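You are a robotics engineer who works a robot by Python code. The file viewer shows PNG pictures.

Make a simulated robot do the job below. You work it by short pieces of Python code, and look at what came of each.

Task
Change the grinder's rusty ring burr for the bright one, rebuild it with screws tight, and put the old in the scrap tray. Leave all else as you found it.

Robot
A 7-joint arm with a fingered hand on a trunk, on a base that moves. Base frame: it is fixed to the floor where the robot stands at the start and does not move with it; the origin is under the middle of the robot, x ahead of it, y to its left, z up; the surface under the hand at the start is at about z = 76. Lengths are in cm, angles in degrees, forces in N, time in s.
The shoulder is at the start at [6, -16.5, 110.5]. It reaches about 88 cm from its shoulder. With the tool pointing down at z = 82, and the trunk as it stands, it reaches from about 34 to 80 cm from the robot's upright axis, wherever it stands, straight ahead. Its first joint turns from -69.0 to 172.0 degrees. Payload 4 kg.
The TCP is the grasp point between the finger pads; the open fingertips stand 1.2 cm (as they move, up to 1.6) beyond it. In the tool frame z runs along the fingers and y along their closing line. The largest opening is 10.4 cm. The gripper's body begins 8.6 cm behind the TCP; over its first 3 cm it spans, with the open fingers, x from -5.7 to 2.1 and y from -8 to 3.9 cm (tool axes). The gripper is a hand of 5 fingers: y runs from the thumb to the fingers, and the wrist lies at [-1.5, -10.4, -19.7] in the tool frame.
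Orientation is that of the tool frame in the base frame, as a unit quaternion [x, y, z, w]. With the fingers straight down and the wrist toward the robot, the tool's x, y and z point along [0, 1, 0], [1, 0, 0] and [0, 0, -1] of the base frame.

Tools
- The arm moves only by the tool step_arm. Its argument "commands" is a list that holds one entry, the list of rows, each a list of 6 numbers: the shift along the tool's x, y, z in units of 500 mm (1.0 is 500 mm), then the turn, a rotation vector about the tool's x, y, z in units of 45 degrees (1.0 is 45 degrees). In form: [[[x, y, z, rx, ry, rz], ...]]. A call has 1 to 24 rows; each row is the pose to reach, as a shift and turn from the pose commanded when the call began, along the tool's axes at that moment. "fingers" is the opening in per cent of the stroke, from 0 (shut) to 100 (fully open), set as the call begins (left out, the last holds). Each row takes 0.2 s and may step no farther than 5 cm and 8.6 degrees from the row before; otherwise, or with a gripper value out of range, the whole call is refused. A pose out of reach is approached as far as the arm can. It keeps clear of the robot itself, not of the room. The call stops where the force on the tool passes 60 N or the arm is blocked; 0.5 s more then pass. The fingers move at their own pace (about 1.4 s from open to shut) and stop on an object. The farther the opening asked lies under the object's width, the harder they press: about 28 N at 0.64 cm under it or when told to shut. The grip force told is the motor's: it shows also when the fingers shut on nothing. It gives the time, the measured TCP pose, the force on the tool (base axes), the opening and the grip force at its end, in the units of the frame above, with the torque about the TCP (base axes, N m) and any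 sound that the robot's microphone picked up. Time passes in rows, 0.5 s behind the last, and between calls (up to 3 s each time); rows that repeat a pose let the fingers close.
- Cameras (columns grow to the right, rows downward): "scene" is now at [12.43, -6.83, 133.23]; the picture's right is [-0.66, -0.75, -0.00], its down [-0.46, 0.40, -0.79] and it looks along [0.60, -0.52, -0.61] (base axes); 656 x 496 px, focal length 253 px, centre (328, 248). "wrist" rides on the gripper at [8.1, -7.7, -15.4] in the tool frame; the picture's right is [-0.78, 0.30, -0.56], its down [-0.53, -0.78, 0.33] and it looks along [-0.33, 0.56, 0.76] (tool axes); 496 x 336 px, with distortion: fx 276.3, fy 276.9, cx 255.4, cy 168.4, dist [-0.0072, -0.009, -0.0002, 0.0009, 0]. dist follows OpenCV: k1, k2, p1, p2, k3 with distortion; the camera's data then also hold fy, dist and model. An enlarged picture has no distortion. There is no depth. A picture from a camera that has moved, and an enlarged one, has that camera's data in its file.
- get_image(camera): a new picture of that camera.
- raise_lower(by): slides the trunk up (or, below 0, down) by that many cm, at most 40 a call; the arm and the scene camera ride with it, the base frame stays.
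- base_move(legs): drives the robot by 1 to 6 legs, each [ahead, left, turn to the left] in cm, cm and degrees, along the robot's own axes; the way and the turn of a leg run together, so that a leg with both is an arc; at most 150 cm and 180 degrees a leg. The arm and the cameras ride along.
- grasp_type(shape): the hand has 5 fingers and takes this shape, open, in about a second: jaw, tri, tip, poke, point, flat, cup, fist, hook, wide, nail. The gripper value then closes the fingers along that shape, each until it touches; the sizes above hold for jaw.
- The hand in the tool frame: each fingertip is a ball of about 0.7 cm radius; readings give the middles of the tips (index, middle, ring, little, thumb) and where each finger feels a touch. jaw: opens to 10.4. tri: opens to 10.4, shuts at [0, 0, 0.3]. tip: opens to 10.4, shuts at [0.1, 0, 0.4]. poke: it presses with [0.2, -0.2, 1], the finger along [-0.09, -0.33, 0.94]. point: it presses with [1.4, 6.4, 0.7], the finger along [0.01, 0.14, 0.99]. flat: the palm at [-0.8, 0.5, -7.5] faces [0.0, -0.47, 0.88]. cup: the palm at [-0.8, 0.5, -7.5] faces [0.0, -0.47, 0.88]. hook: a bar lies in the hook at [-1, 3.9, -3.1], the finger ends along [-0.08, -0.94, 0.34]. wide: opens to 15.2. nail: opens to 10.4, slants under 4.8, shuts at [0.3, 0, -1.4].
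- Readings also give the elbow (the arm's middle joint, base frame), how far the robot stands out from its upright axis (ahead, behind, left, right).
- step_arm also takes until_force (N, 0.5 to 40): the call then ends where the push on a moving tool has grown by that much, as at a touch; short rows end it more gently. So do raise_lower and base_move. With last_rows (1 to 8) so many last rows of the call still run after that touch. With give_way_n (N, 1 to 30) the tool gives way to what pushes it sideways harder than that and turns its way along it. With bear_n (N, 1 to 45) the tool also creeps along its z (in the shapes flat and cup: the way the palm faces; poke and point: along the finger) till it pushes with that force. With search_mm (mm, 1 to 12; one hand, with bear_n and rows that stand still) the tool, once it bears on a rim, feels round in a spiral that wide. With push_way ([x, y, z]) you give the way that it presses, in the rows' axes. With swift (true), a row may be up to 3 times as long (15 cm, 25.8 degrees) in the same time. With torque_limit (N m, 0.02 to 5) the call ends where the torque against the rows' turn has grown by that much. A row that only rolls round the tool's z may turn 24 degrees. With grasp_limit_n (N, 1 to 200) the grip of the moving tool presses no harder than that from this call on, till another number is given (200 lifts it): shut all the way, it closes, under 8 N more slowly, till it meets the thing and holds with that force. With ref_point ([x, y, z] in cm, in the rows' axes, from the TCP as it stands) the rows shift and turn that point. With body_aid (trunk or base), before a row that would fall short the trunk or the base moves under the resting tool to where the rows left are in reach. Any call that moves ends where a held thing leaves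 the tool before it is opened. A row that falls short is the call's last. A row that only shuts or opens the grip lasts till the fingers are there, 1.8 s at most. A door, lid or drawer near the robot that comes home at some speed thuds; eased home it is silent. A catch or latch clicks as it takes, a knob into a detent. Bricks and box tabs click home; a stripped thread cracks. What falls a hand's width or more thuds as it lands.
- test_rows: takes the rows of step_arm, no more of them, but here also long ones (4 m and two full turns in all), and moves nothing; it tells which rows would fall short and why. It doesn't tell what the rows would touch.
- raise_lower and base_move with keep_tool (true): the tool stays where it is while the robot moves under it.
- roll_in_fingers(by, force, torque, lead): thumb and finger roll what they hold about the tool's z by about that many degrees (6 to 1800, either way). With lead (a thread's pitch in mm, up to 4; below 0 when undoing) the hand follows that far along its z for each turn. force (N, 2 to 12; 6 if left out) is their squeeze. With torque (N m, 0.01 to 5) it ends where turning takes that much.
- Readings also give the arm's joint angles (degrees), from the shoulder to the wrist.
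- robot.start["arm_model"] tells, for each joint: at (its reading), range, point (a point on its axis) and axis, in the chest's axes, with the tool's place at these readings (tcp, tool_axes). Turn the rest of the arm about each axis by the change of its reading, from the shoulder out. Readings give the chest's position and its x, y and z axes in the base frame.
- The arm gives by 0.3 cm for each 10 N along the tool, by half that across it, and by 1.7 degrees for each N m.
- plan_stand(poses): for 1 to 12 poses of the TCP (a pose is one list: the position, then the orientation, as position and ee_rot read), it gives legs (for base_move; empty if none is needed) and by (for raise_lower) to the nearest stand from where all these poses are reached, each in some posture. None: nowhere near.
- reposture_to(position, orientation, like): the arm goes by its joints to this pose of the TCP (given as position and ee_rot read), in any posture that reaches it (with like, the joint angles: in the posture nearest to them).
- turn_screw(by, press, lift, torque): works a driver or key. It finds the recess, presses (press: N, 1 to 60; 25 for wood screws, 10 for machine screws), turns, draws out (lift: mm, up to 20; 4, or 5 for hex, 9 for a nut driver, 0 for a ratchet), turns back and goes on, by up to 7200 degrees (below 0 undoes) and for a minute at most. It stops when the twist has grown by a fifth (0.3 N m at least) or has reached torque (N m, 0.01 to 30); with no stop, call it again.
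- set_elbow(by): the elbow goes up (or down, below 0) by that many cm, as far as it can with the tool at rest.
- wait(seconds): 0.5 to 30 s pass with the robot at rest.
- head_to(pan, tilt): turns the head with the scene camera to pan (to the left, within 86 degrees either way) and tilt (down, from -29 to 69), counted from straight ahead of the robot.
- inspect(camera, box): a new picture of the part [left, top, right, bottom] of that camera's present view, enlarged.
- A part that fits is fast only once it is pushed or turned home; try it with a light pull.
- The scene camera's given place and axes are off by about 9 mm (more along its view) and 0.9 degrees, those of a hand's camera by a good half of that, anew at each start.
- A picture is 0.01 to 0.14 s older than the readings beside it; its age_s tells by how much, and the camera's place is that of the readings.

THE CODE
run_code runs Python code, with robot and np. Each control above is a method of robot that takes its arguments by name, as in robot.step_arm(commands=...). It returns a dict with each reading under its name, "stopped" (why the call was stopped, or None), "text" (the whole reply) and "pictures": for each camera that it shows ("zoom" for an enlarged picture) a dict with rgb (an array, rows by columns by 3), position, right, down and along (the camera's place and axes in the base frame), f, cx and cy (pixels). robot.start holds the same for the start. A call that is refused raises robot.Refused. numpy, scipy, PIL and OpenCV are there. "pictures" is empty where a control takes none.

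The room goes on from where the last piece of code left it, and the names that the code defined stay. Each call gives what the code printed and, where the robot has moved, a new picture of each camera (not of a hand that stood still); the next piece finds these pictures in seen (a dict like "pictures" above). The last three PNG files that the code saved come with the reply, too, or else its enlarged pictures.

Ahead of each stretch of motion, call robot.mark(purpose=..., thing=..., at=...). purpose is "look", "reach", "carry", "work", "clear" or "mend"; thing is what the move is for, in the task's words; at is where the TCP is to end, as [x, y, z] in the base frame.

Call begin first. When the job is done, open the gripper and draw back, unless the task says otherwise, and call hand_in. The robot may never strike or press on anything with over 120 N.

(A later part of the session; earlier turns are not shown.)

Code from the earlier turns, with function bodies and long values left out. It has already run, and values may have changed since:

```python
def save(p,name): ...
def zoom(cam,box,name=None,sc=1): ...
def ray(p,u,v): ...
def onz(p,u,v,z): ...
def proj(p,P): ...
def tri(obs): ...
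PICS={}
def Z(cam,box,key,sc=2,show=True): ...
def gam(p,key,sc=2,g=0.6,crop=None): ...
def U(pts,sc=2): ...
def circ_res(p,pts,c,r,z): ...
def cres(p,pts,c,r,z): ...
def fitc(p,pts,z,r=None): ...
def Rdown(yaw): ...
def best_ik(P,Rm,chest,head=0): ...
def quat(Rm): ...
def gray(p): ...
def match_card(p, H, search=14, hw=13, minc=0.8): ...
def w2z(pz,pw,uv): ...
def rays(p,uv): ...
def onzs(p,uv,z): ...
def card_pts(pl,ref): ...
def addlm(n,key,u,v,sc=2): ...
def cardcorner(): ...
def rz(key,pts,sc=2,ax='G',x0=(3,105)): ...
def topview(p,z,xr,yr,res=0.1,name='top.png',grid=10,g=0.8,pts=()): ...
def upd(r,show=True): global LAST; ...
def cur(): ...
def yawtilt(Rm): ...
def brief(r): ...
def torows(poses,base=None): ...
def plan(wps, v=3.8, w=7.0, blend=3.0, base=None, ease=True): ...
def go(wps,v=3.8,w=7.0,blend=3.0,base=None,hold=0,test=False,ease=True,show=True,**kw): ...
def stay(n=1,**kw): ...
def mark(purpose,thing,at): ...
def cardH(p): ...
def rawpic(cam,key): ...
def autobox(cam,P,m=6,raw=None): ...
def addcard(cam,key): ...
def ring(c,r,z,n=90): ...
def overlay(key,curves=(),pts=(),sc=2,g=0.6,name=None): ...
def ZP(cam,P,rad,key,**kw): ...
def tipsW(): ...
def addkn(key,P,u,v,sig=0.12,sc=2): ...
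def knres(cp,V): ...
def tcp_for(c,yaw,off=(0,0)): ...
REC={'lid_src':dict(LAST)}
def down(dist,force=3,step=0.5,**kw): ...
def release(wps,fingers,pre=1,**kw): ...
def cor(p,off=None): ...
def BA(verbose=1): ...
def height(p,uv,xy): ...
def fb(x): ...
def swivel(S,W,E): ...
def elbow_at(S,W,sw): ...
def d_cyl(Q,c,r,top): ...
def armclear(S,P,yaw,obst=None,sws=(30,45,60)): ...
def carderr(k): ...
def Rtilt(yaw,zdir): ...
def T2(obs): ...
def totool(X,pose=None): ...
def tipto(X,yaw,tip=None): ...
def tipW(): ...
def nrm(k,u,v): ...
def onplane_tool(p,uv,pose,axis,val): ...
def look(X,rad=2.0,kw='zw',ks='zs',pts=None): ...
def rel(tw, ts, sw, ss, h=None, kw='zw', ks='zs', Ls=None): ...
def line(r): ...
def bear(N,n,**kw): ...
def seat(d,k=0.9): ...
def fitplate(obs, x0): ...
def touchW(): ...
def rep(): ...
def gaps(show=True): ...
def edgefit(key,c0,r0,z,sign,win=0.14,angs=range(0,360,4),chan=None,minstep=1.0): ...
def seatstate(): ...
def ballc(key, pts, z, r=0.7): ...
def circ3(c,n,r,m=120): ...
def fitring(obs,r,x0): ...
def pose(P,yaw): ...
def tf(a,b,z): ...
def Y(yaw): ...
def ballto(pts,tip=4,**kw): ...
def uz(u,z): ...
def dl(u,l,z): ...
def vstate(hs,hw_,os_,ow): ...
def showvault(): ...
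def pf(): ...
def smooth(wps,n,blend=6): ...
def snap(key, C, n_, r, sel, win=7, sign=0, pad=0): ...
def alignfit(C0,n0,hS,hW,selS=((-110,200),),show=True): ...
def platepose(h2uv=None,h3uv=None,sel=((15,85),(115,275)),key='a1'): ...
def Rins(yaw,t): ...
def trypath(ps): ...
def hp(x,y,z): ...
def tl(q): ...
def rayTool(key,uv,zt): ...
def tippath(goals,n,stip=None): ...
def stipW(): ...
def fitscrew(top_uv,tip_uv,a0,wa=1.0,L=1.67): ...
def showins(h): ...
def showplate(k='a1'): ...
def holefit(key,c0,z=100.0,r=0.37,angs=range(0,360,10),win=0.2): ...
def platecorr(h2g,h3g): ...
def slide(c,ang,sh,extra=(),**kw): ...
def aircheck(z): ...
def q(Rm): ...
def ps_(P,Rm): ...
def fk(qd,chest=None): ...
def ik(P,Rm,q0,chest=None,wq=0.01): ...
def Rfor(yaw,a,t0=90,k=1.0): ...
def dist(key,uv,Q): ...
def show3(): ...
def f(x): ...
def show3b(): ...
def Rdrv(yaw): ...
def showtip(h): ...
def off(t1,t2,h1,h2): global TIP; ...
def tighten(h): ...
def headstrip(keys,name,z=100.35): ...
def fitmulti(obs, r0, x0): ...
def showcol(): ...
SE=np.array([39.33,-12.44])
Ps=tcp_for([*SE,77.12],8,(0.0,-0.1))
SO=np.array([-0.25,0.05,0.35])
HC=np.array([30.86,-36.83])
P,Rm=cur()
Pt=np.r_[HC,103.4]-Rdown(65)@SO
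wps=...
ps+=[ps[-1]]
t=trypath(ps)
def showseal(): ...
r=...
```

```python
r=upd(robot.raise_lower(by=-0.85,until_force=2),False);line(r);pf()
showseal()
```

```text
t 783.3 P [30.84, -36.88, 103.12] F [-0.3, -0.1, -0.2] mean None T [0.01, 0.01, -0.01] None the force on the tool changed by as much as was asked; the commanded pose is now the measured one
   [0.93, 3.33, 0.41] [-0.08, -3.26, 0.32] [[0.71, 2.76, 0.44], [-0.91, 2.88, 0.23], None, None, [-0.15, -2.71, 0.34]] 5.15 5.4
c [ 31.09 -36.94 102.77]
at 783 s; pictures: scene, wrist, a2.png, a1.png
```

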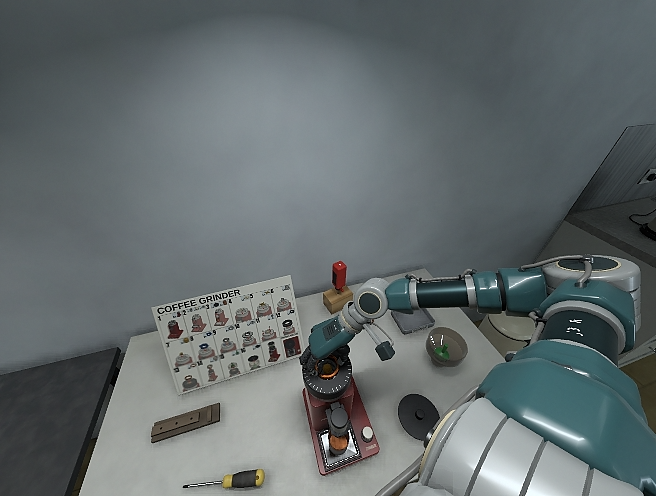

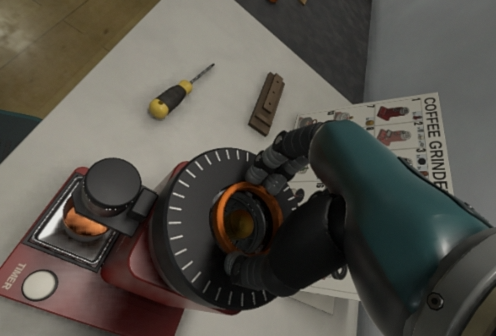

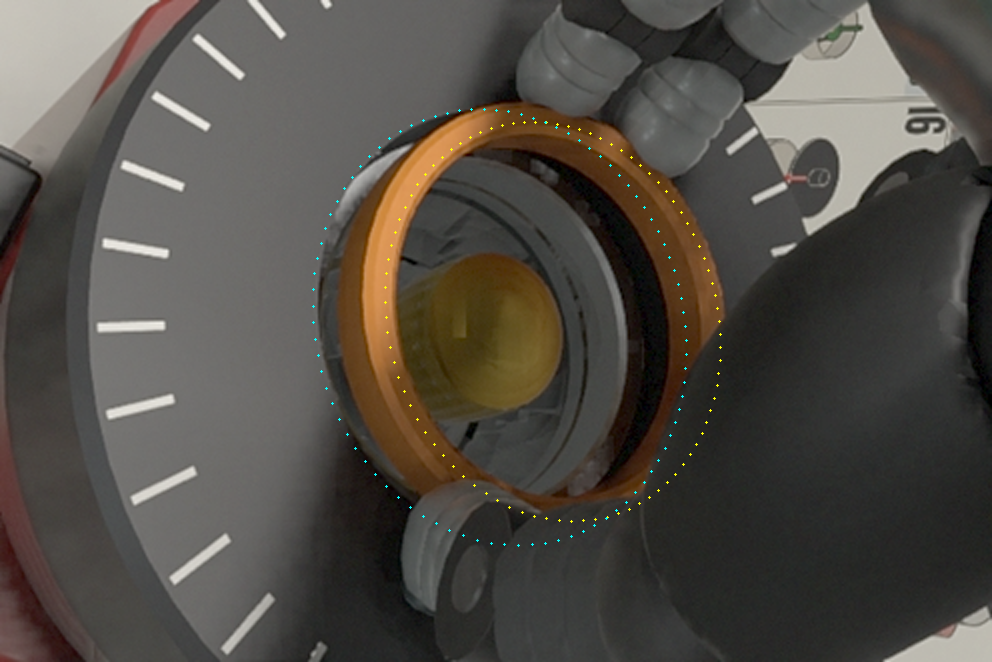

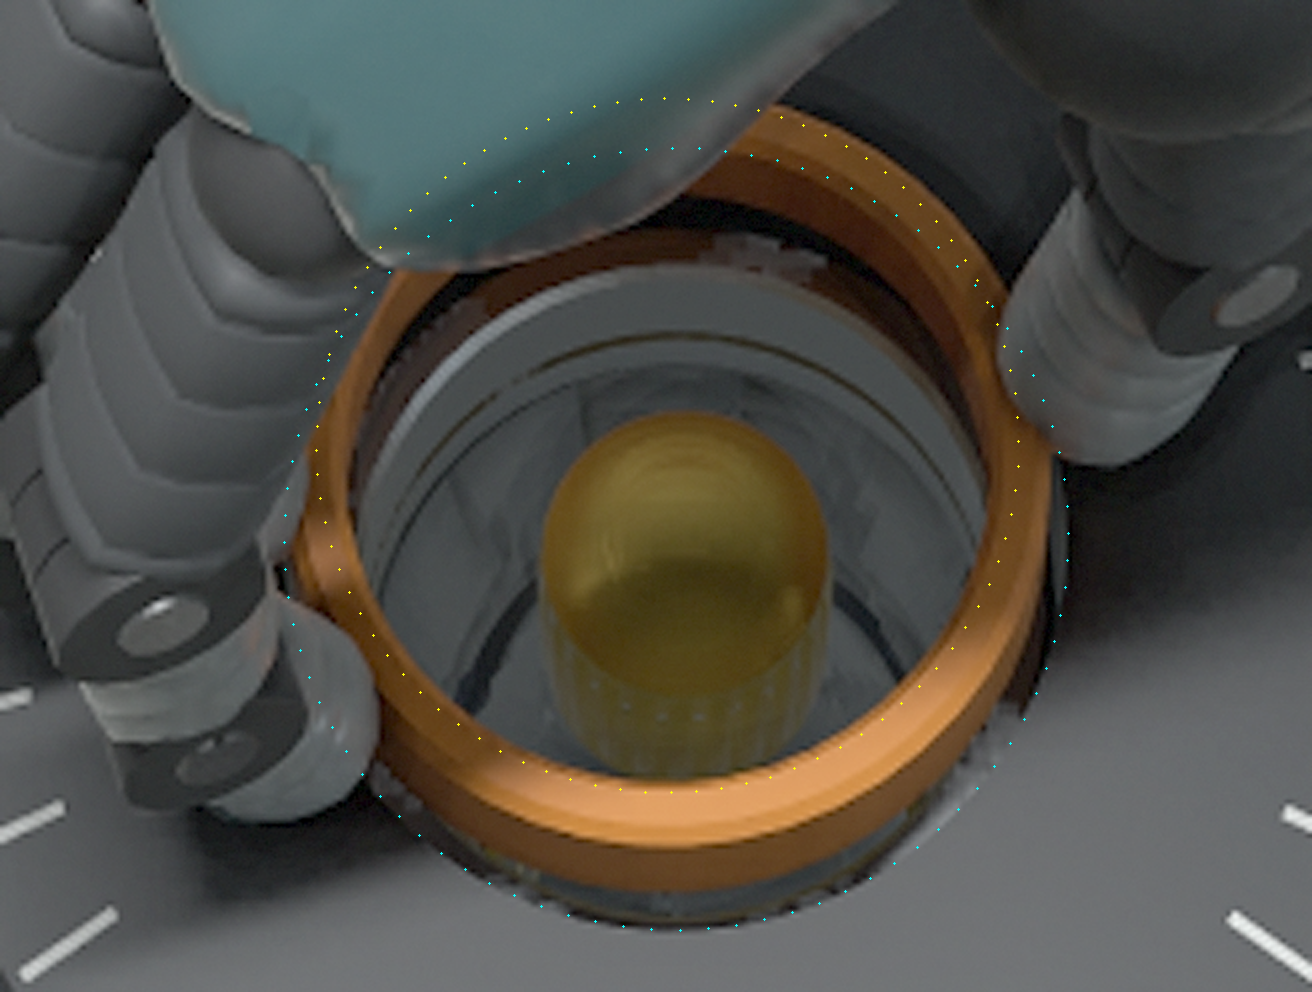

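```python
P,Rm=cur();zt=(P+Rm@SO)[2]
sa=fitc(cor(PICS['a1']),U([(670,806),(326,520),(1014,500),(850,757),(480,752),(900,207),(780,125),(965,645)]),zt,2.66)
ha=fitc(cor(PICS['a1']),U([(675,930),(985,778),(1068,550),(400,812),(500,885),(850,888),(1045,665)]),101.85,2.99)
sb=fitc(cor(PICS['a2']),U([(380,300),(395,200),(450,130),(520,112),(620,150),(690,225),(715,300),(400,400),(450,468)]),zt,2.66)
hb=fitc(cor(PICS['a2']),U([(318,300),(335,205),(380,148),(440,115),(330,380),(365,450),(410,500)]),101.85,2.99)
print(sa,ha,(ha[0]-sa[0])[:2]);print(sb,hb,(hb[0]-sb[0])[:2])
```

```text
(array([ 31.01, -36.87,   2.66]), np.float64(0.025728921280134997)) (array([ 30.87, -36.84,   2.99]), np.float64(0.009622011434931108)) [-0.14  0.03]
(array([ 30.98, -36.83,   2.66]), np.float64(0.04406782383228537)) (array([ 30.93, -36.79,   2.99]), np.float64(0.018016117823266693)) [-0.06  0.04]
at 783 s; pictures: none, as the robot has not moved
```

```python
P,Rm=cur()
g_=P+[-0.11,0.03,-0.15]
r=upd(robot.step_arm(commands=[torows([(g_,Rm)]*2)]),False);line(r);pf()
c0=cur()[0]+cur()[1]@SO;print(c0)
if np.linalg.norm(c0[:2]-np.array([30.98,-36.90]))<0.14:
    mark('clear','seal',cur()[0])
    r=upd(robot.step_arm(commands=[[[0]*6]],fingers=62),False);line(r);pf()
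showseal()
```

```text
t 783.8 P [30.57, -36.8, 103.22] F [-0.1, -0.9, 1.3] mean None T [0.0, -0.02, 0.01] None None
   [0.93, 3.33, 0.41] [-0.08, -3.26, 0.32] [[0.76, 3.03, 0.63], [-0.99, 3.02, 0.5], None, None, [-0.08, -2.86, 0.47]] 5.16 5.3
[ 30.82 -36.86 102.87]
c [ 30.82 -36.86 102.87]
at 784 s; pictures: scene, wrist, a2.png, a1.png
```

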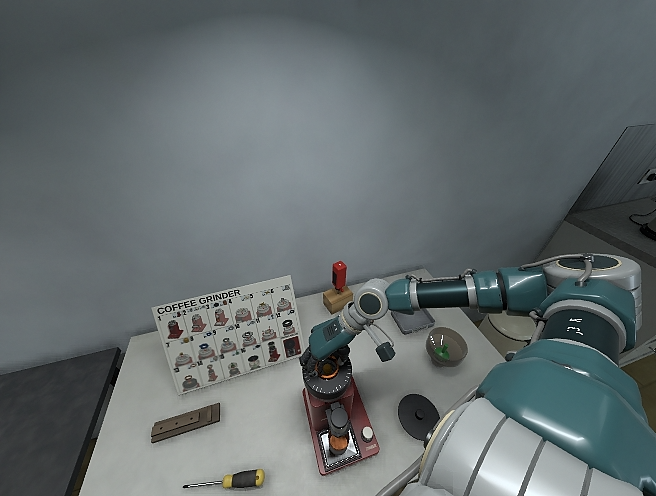

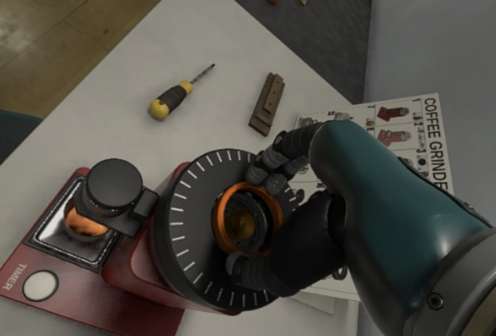

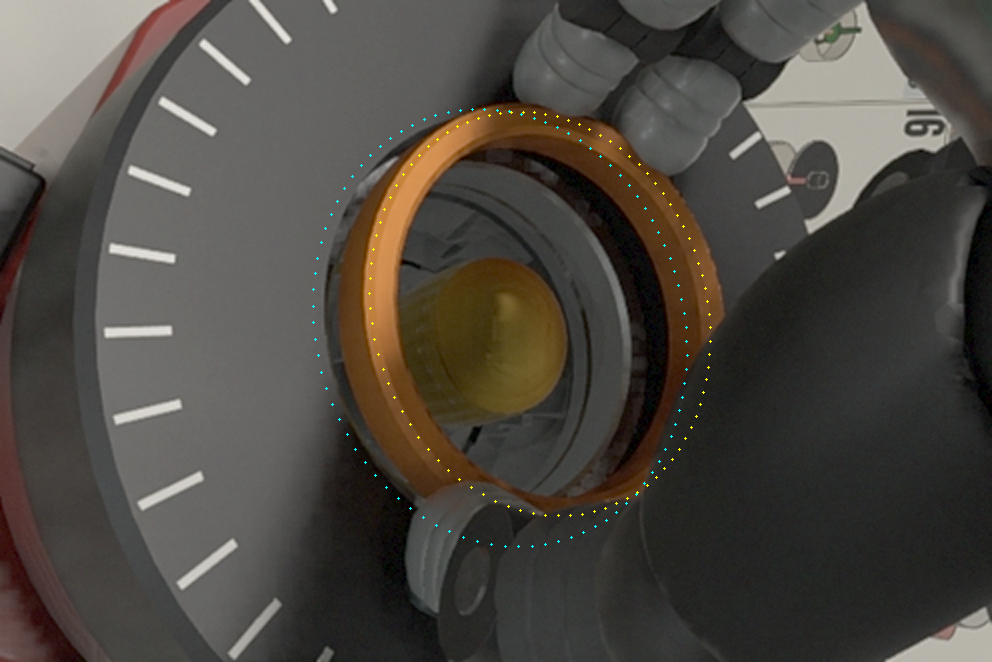

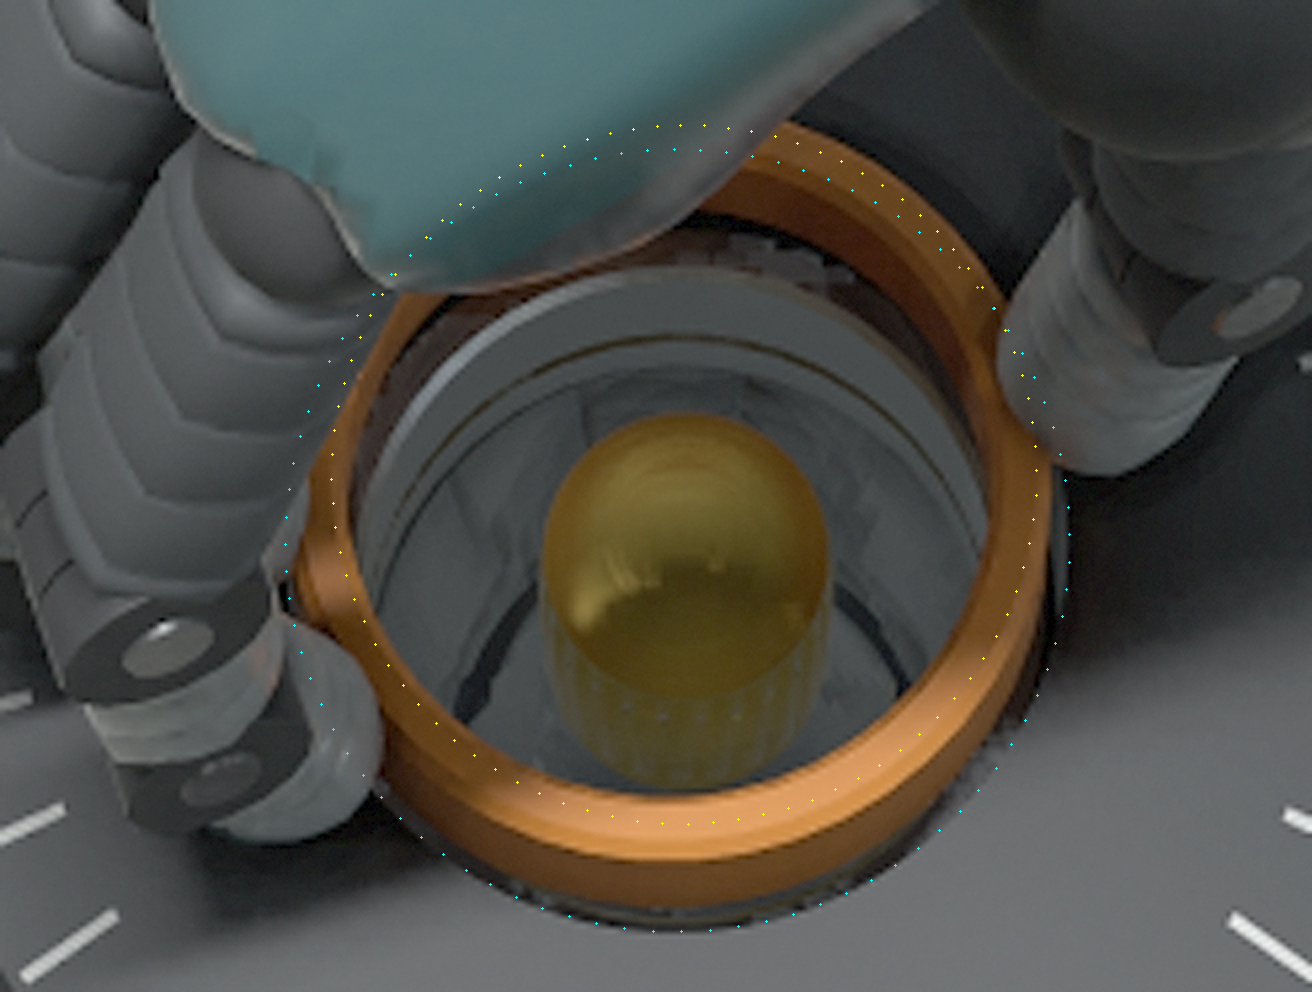

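```python
mark('clear','seal',cur()[0])
r=upd(robot.step_arm(commands=[[[0]*6]],fingers=62),False);line(r);pf()
for cam,k in (('wrist','a2'),('scene','a1')):
    ZP(cam,np.array([*HC,102.3]),4.3,k);overlay(k,curves=[ring(HC,2.66,101.78),ring(HC,2.99,101.85)])
```

```text
t 785.4 P [30.53, -36.76, 103.23] F [0.6, 0.2, 3.7] mean [-0.02, -0.3, 2.78] T [0.07, -0.04, 0.02] None None
   [0.89, 3.85, 0.38] [-0.01, -3.88, 0.26] [None, [-1.21, 4.16, 1.15], None, None, None] 6.36 0.1
at 785 s; pictures: scene, wrist, a2.png, a1.png
```

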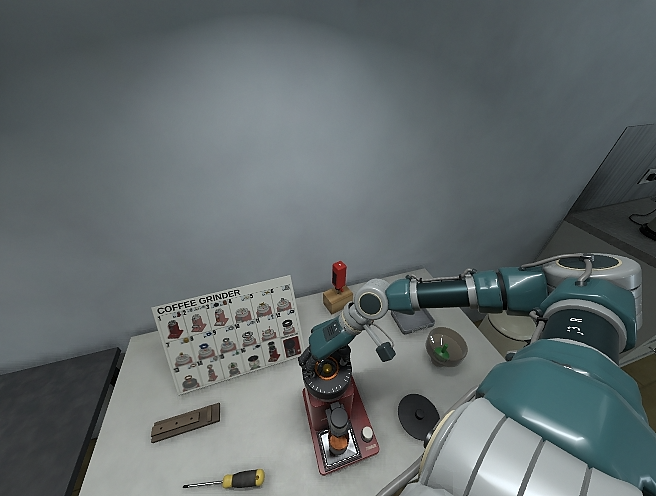

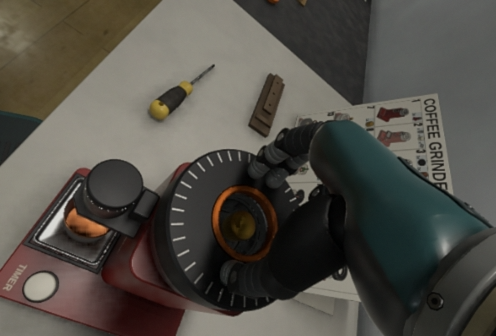

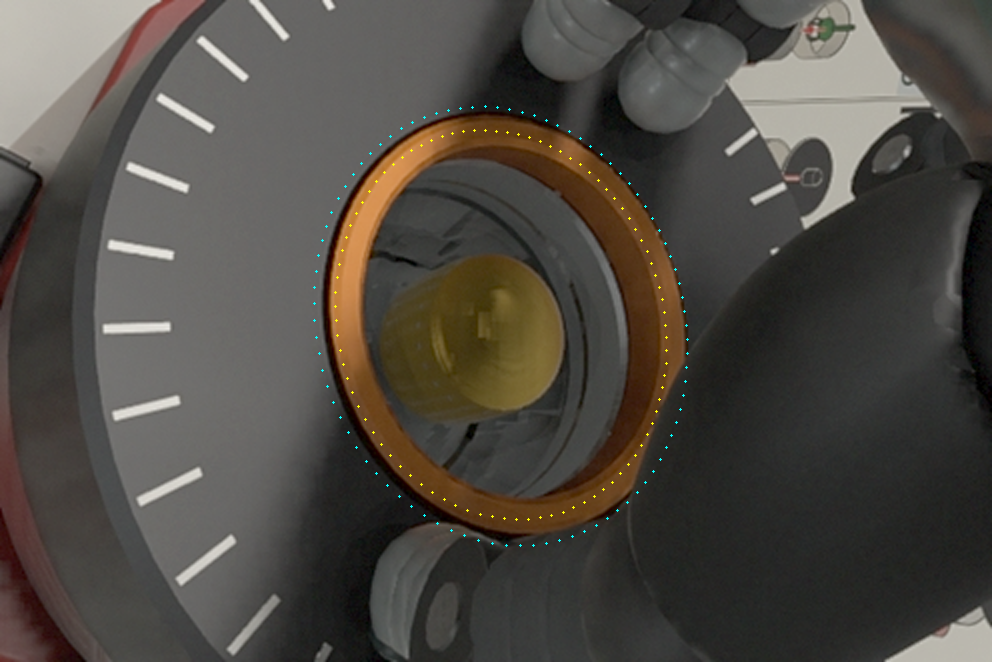

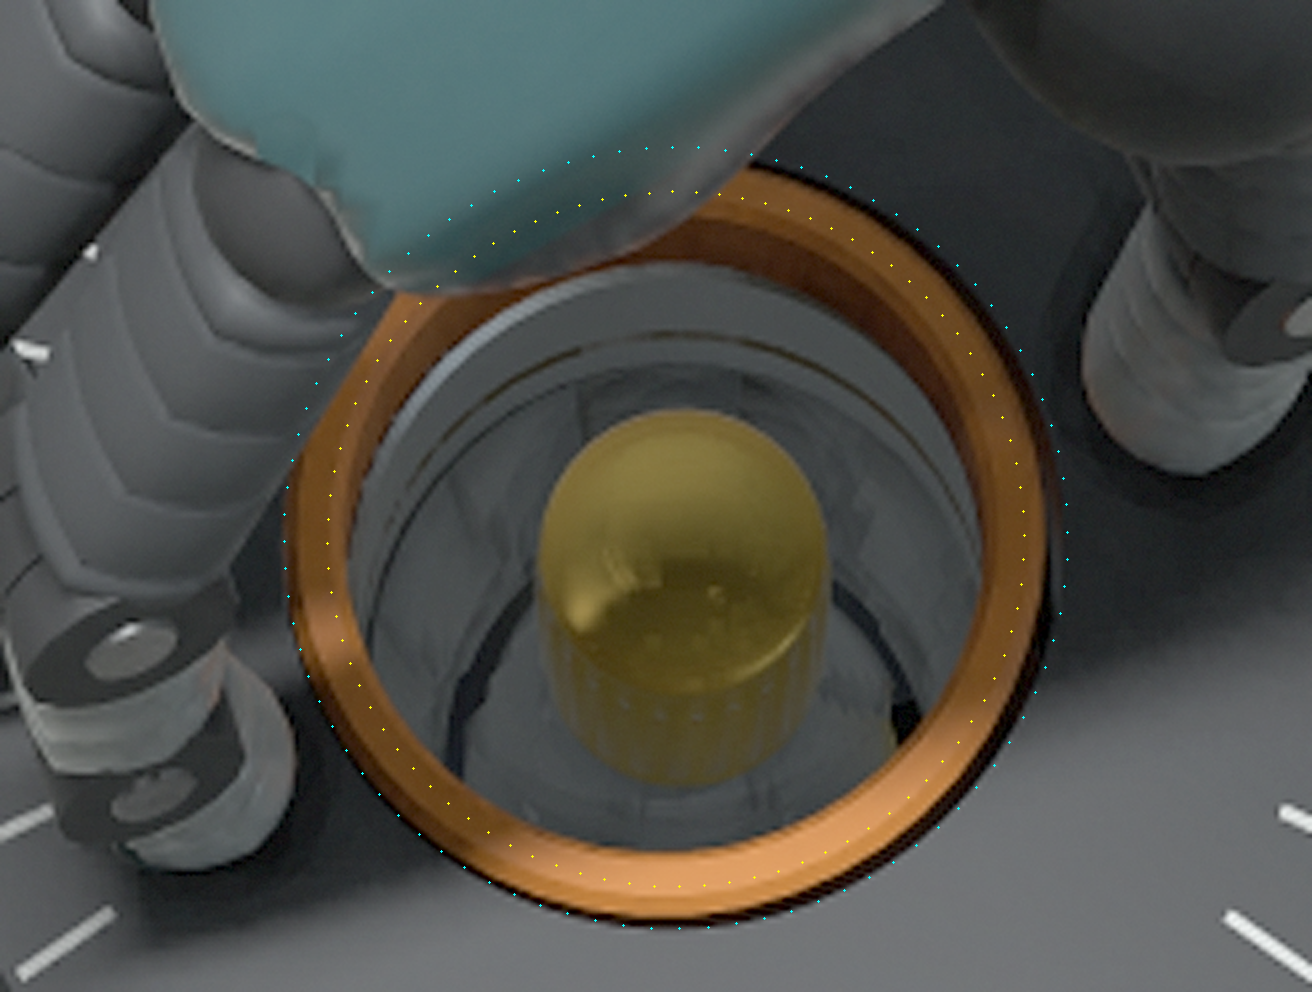

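```python
P,Rm=cur()
g_=np.array([30.72,-36.88,P[2]])
mark('work','seal',g_)
r=upd(robot.step_arm(commands=[torows([(P+[0,0,0.5],Rm),(g_+[0,0,0.6],Rm),(g_+[0,0,0.6],Rm)])],fingers=39),False);line(r);pf()
r=down(1.2,force=8,step=0.3,show=False) if False else upd(robot.step_arm(commands=[torows([(cur()[0]-[0,0,z_],Rm) for z_ in (0.3,0.55,0.8,1.0,1.2)])],until_force=8),False);line(r);pf()
for cam,k in (('wrist','a2'),('scene','a1')):
    ZP(cam,np.array([*HC,102.3]),4.3,k);overlay(k,curves=[ring(HC,2.66,101.85),ring(HC,2.99,101.85)])
```

```text
t 786.5 P [30.77, -36.89, 103.51] F [0.0, 1.2, -0.9] mean None T [-0.02, 0.01, 0.01] None None
   [0.91, 2.69, 0.43] [0.02, -2.73, 0.31] None 4.0 0.2
  t 788.0 P [30.93, -36.9, 103.16] F [-0.3, -0.7, 2.6] mean None T [0.03, -0.01, 0.04] None stopped in row 5: the force on the tool changed by as much as was asked; the commanded pose now lies on the row's line, as far along as the tool got
   [0.92, 2.85, 0.38] [0.03, -2.84, 0.32] [None, [-1.22, 2.53, 1.12], None, None, None] 4.08 0.0
at 788 s; pictures: scene, wrist, a2.png, a1.png
```

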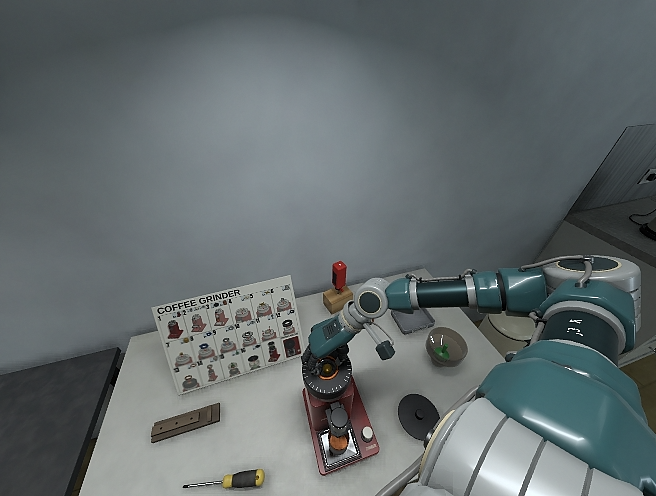

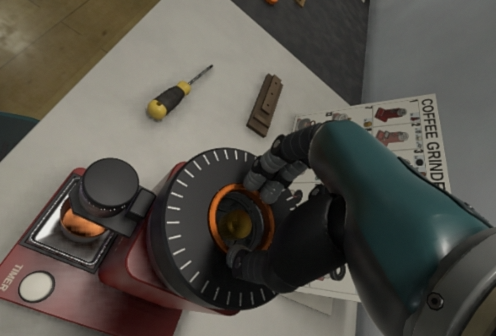

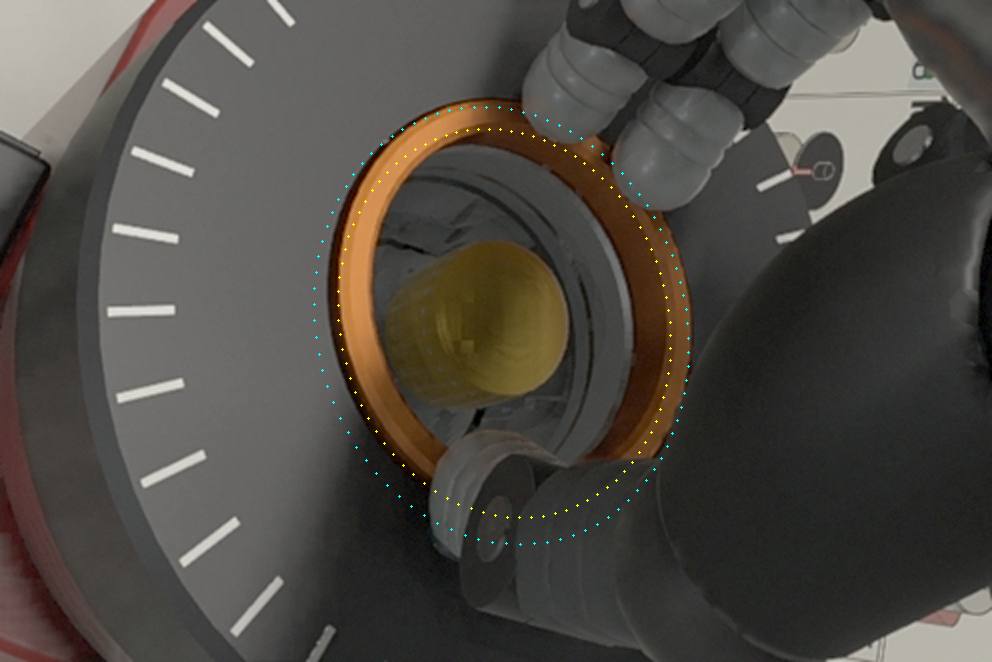

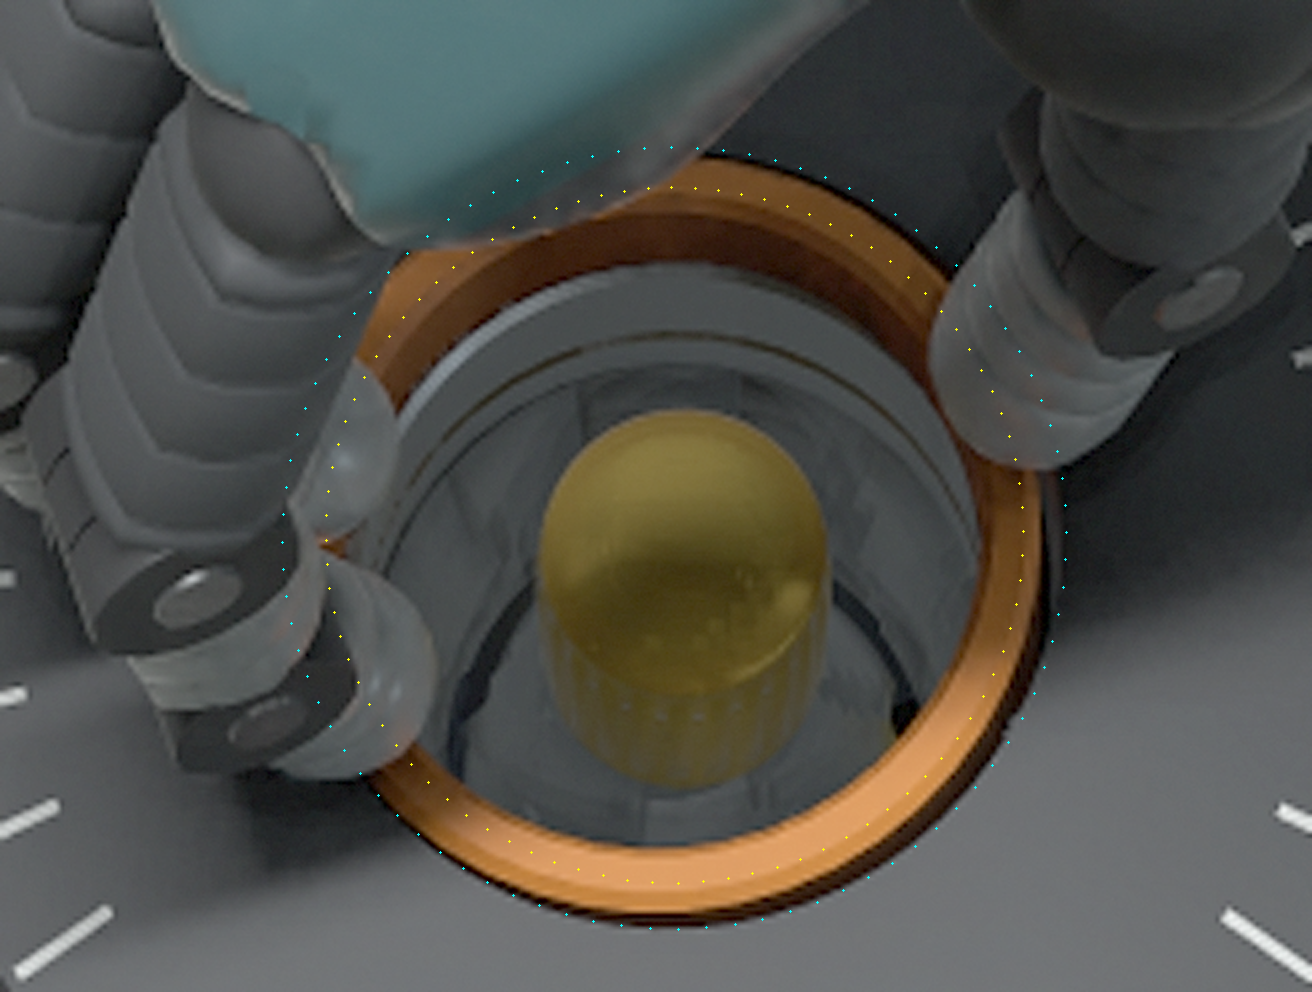

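```python
HP=np.array([16.57,-76.05])
ZP('scene',np.r_[HP,84],9,'a1');overlay('a1',curves=[ring(HP,5.9,87.8),ring(HP,2.3,76.0)])
overlay('s4_hop',name='c1');overlay('s3_hop',name='c2')
for k in ('hop_src','hop_up','hop_dst'): print(k,{kk:REC[k][kk] for kk in ('position','ee_rot','gripper_width','finger_force') if kk in REC[k]})
P,Rm=cur()
Ph=tcp_for([*HP,86.7],-50,(-0.2,0.15));print(Ph)
wps=[(P+[0,0,3.5],Rm),(np.array([25,-55,106.]),Rdown(10)),(Ph+[1,3,11],Rdown(-44)),(Ph+[0,0,5.5],Rdown(-50))]
ps=plan(wps,v=3.8,w=7,blend=4);t=trypath(ps);print(len(ps),t)
```

```text
hop_src {'position': [30.74, -36.56, 110.59], 'ee_rot': [0.576, 0.818, -0.002, -0.001], 'gripper_width': 12.27, 'finger_force': 13.6}
hop_up {'position': [30.7, -36.78, 115.28], 'ee_rot': [0.576, 0.818, -0.002, -0.001], 'gripper_width': 11.09, 'finger_force': 22.4}
hop_dst {'position': [16.31, -75.92, 86.71], 'ee_rot': [0.939, 0.345, -0.001, -0.002], 'gripper_width': 11.06, 'finger_force': 21.8}
[ 16.63 -75.81  86.7 ]
20 every row is in reach
at 788 s; pictures: scene, wrist, a1.png, c1.png, c2.png
```

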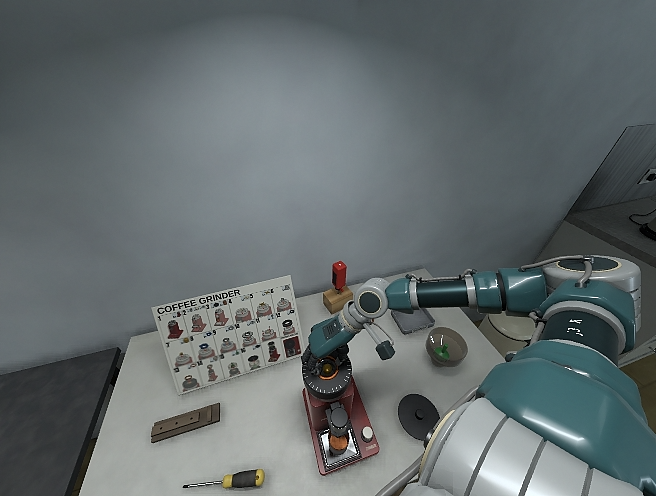

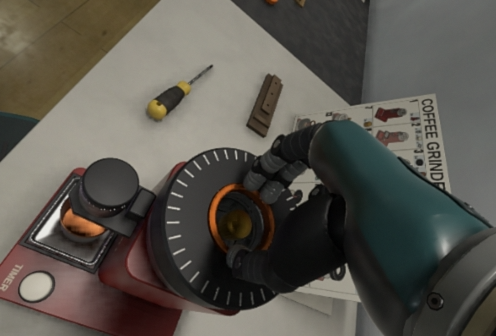

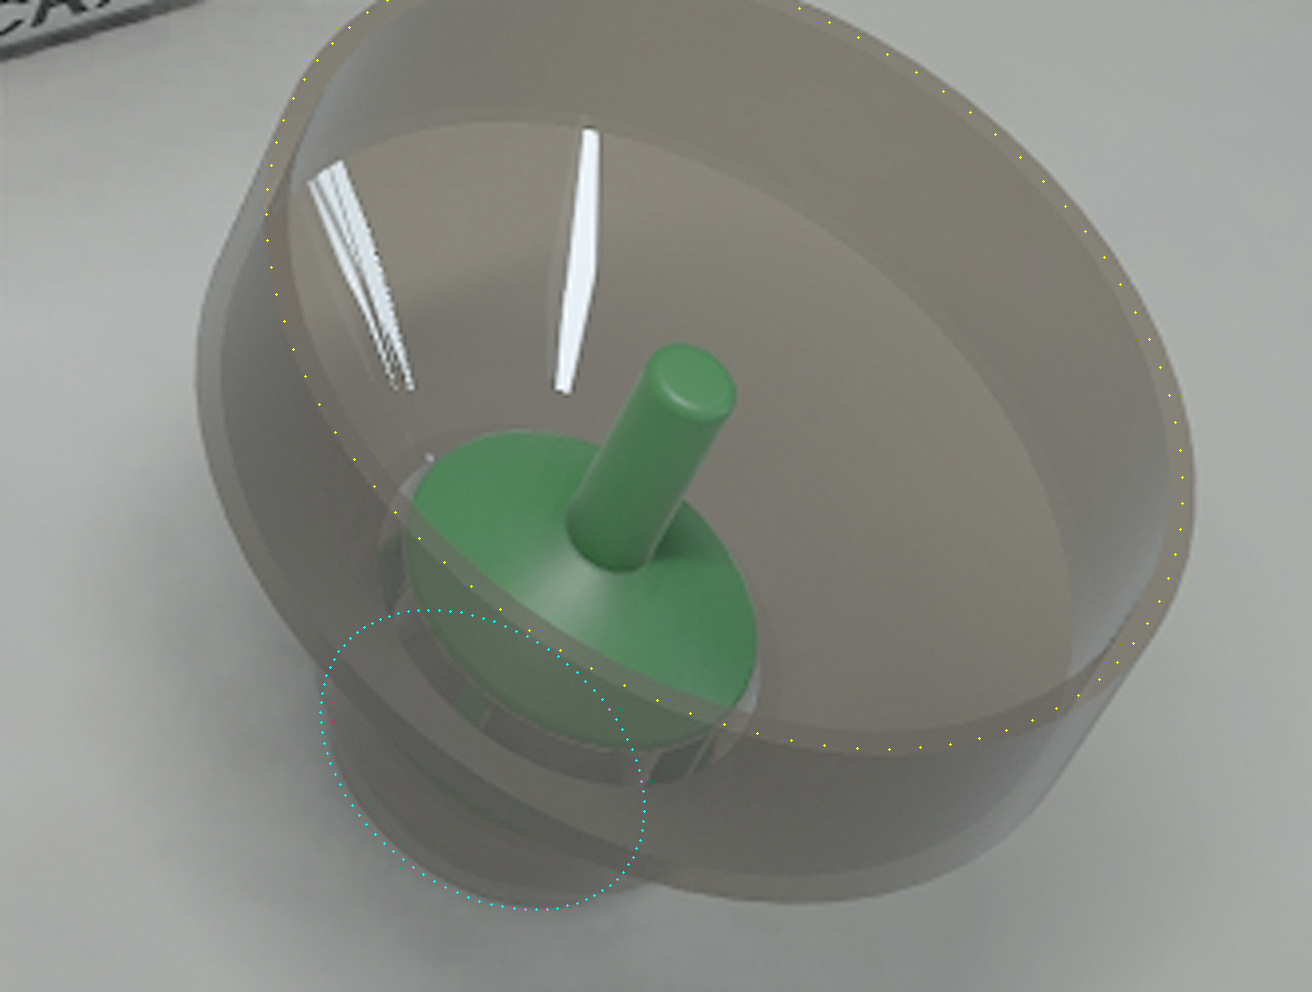

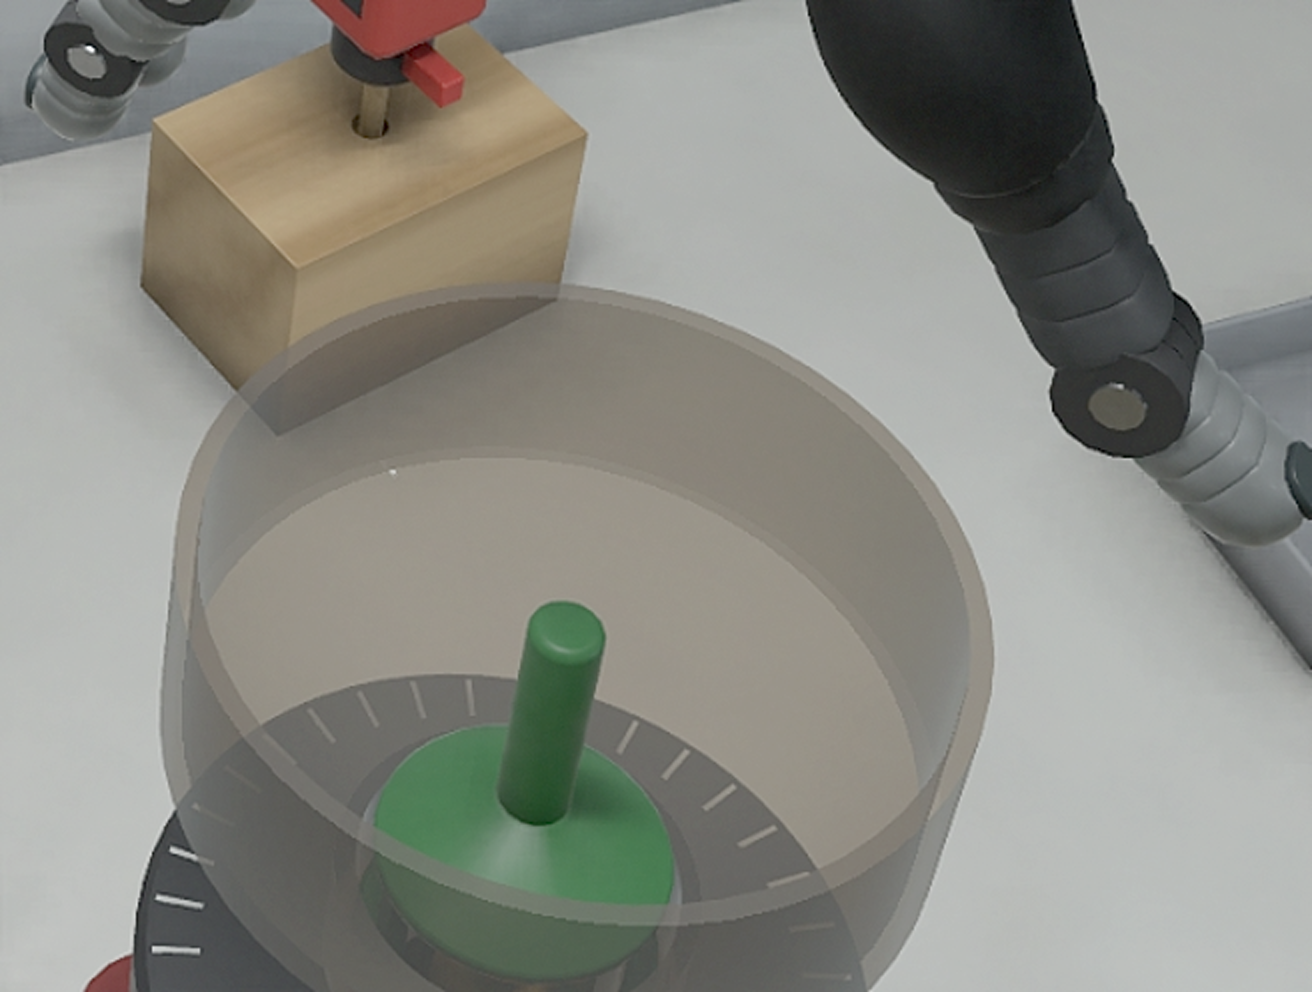

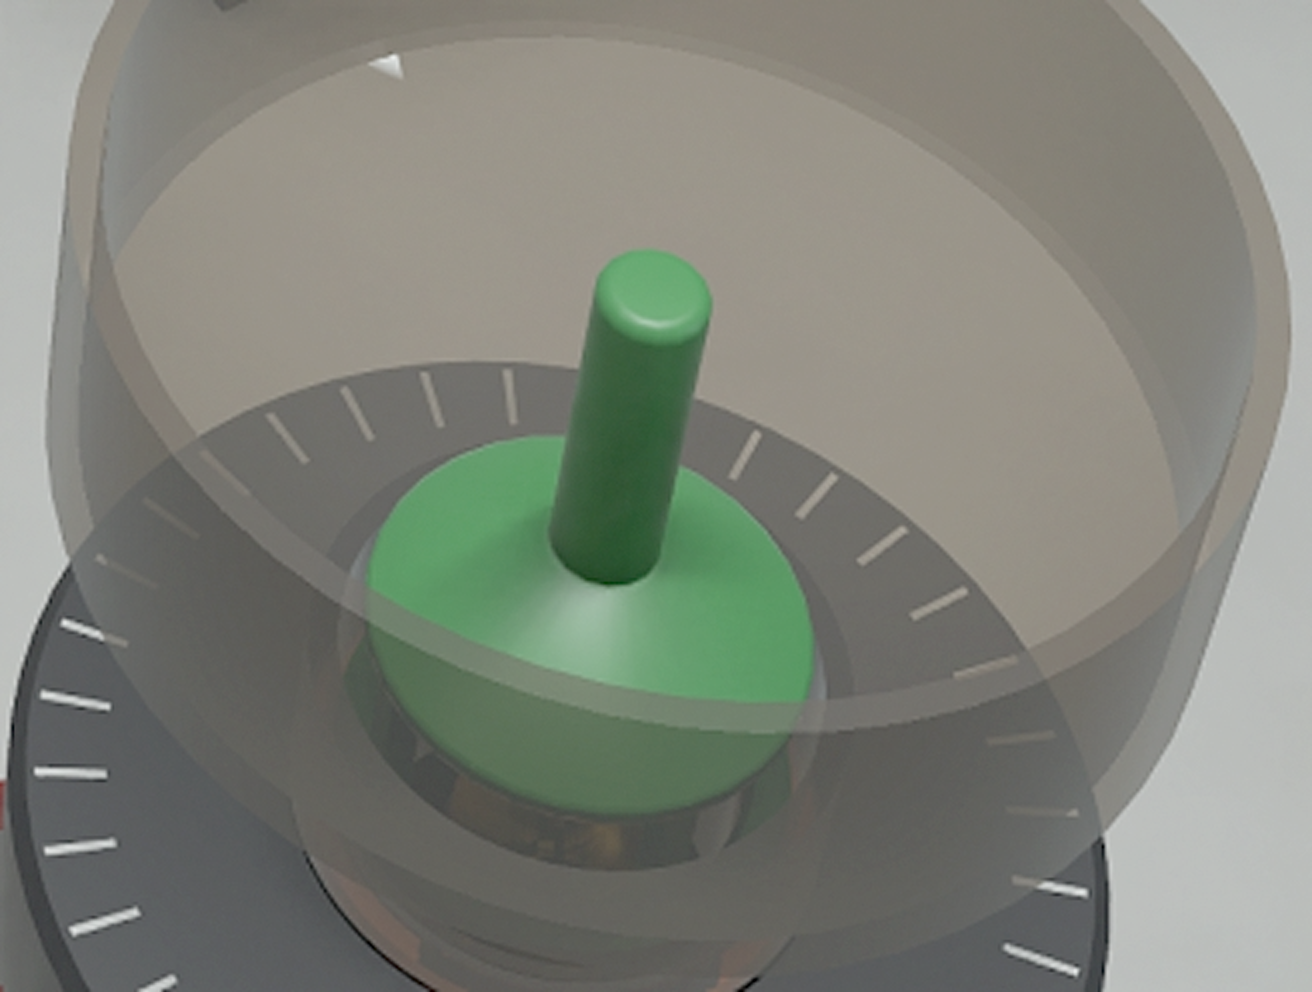

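```python
mark('reach','hopper',Ph)
r=upd(robot.step_arm(commands=[torows(ps)],fingers=100,grasp_limit_n=22),False);line(r);print(r['joint angles'],r['elbow'],r['chest position'])
r=upd(robot.grasp_type(shape='wide'),False);line(r);pf()
ZP('wrist',np.r_[HP,86.5],8,'a2');overlay('a2',curves=[ring(HP,5.87,87.8),ring(HP,0.55,85.8)])
```

```text
t 793.1 P [16.47, -75.99, 92.58] F [0.6, -0.3, 1.0] mean None T [0.0, -0.03, 0.03] None None
[28.1, 97.7, -101.9, 88.7, 154.7, 21.3, -19.8] [-0.13, -61.3, 142.46] [-4.64, -11.51, 140.48]
  t 794.1 P [16.47, -76.0, 92.57] F [-0.6, 0.2, -0.4] mean None T [0.0, 0.01, -0.02] None None
   [0.62, 8.27, -1.44] [0.0, -8.3, -1.41] None 15.06 0.0
at 794 s; pictures: scene, wrist, a2.png
```

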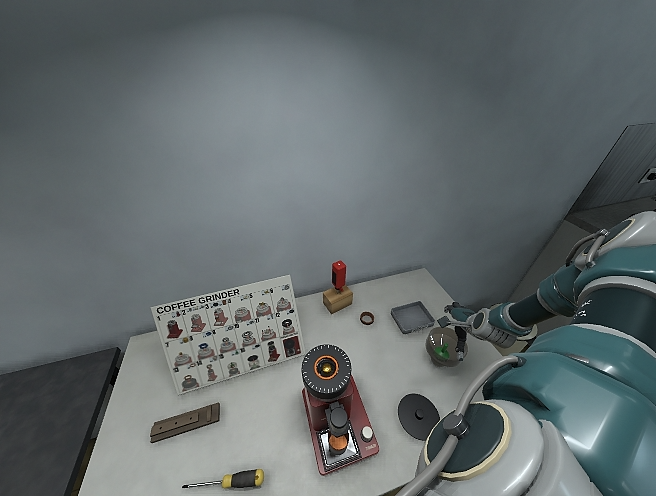

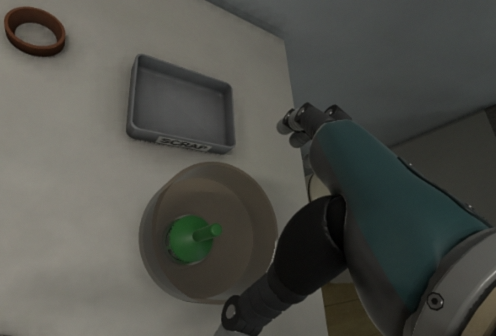

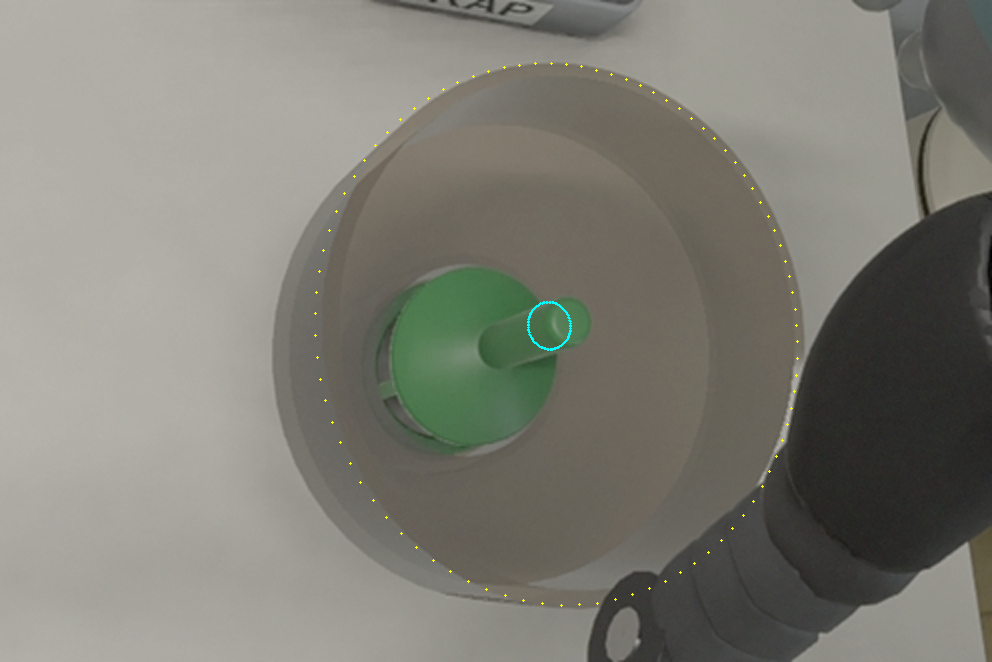

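```python
f_=fitc(cor(PICS['a2']),U([(325,320),(345,205),(402,130),(470,81),(550,63),(650,86),(740,160),(790,250),(804,340),(782,450),(560,605)]),87.8);print(f_)
HP=f_[0][:2]*0.7+HP*0.3
Ph=tcp_for([*HP,86.65],-50,(-0.2,0.15));print(Ph)
Pd=np.array([30.86,-36.83,114.0])-Rdown(20)@np.array([-0.2,0.15,0])
print(trypath([(Ph,Rdown(-50)),(Ph+[0,0,12],Rdown(-50)),(np.array([22,-62,114.]),Rdown(-25)),(np.array([29,-42,117.]),Rdown(12)),(Pd,Rdown(20)),(Pd-[0,0,3.5],Rdown(20))]))
```

```text
(array([ 16.5 , -76.24,   5.89]), np.float64(0.04364076019085534))
[ 16.58 -75.94  86.65]
every row is in reach
at 794 s; pictures: scene, wrist
```

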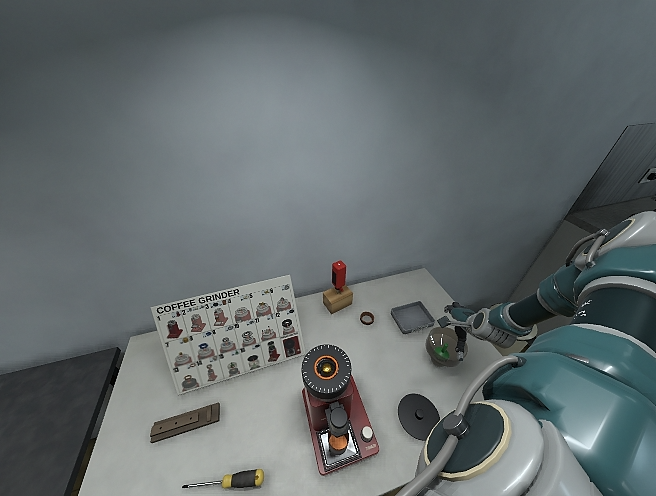

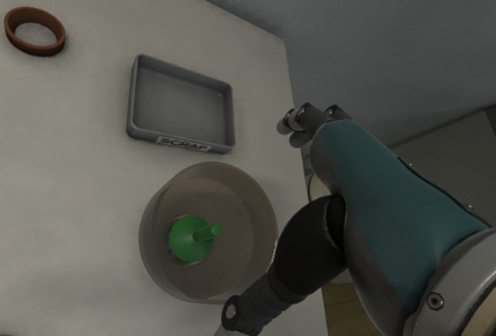

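```python
ps=smooth([(Ph+[0,0,2.5],Rdown(-50)),(Ph,Rdown(-50))],6,blend=1)+[(Ph,Rdown(-50))]
r=upd(robot.step_arm(commands=[torows(ps)],fingers=90),False);line(r);pf();print(r['joint angles'])
P,Rm=cur();print((np.r_[HP,87.8]-P)@Rm)
ZP('wrist',np.r_[HP,87.0],8,'a2');overlay('a2',curves=[ring(HP,5.89,87.8)])
```

```text
t 796.0 P [16.52, -75.91, 86.42] F [-0.5, 0.9, 0.4] mean None T [0.0, -0.02, -0.02] None None
   [0.6, 7.52, -0.78] [0.04, -7.74, -0.77] None 13.77 0.0
[26.5, 87.4, -106.0, 78.4, 144.8, 23.9, -5.4]
[-0.17  0.22 -1.38]
at 796 s; pictures: scene, wrist, a2.png
```

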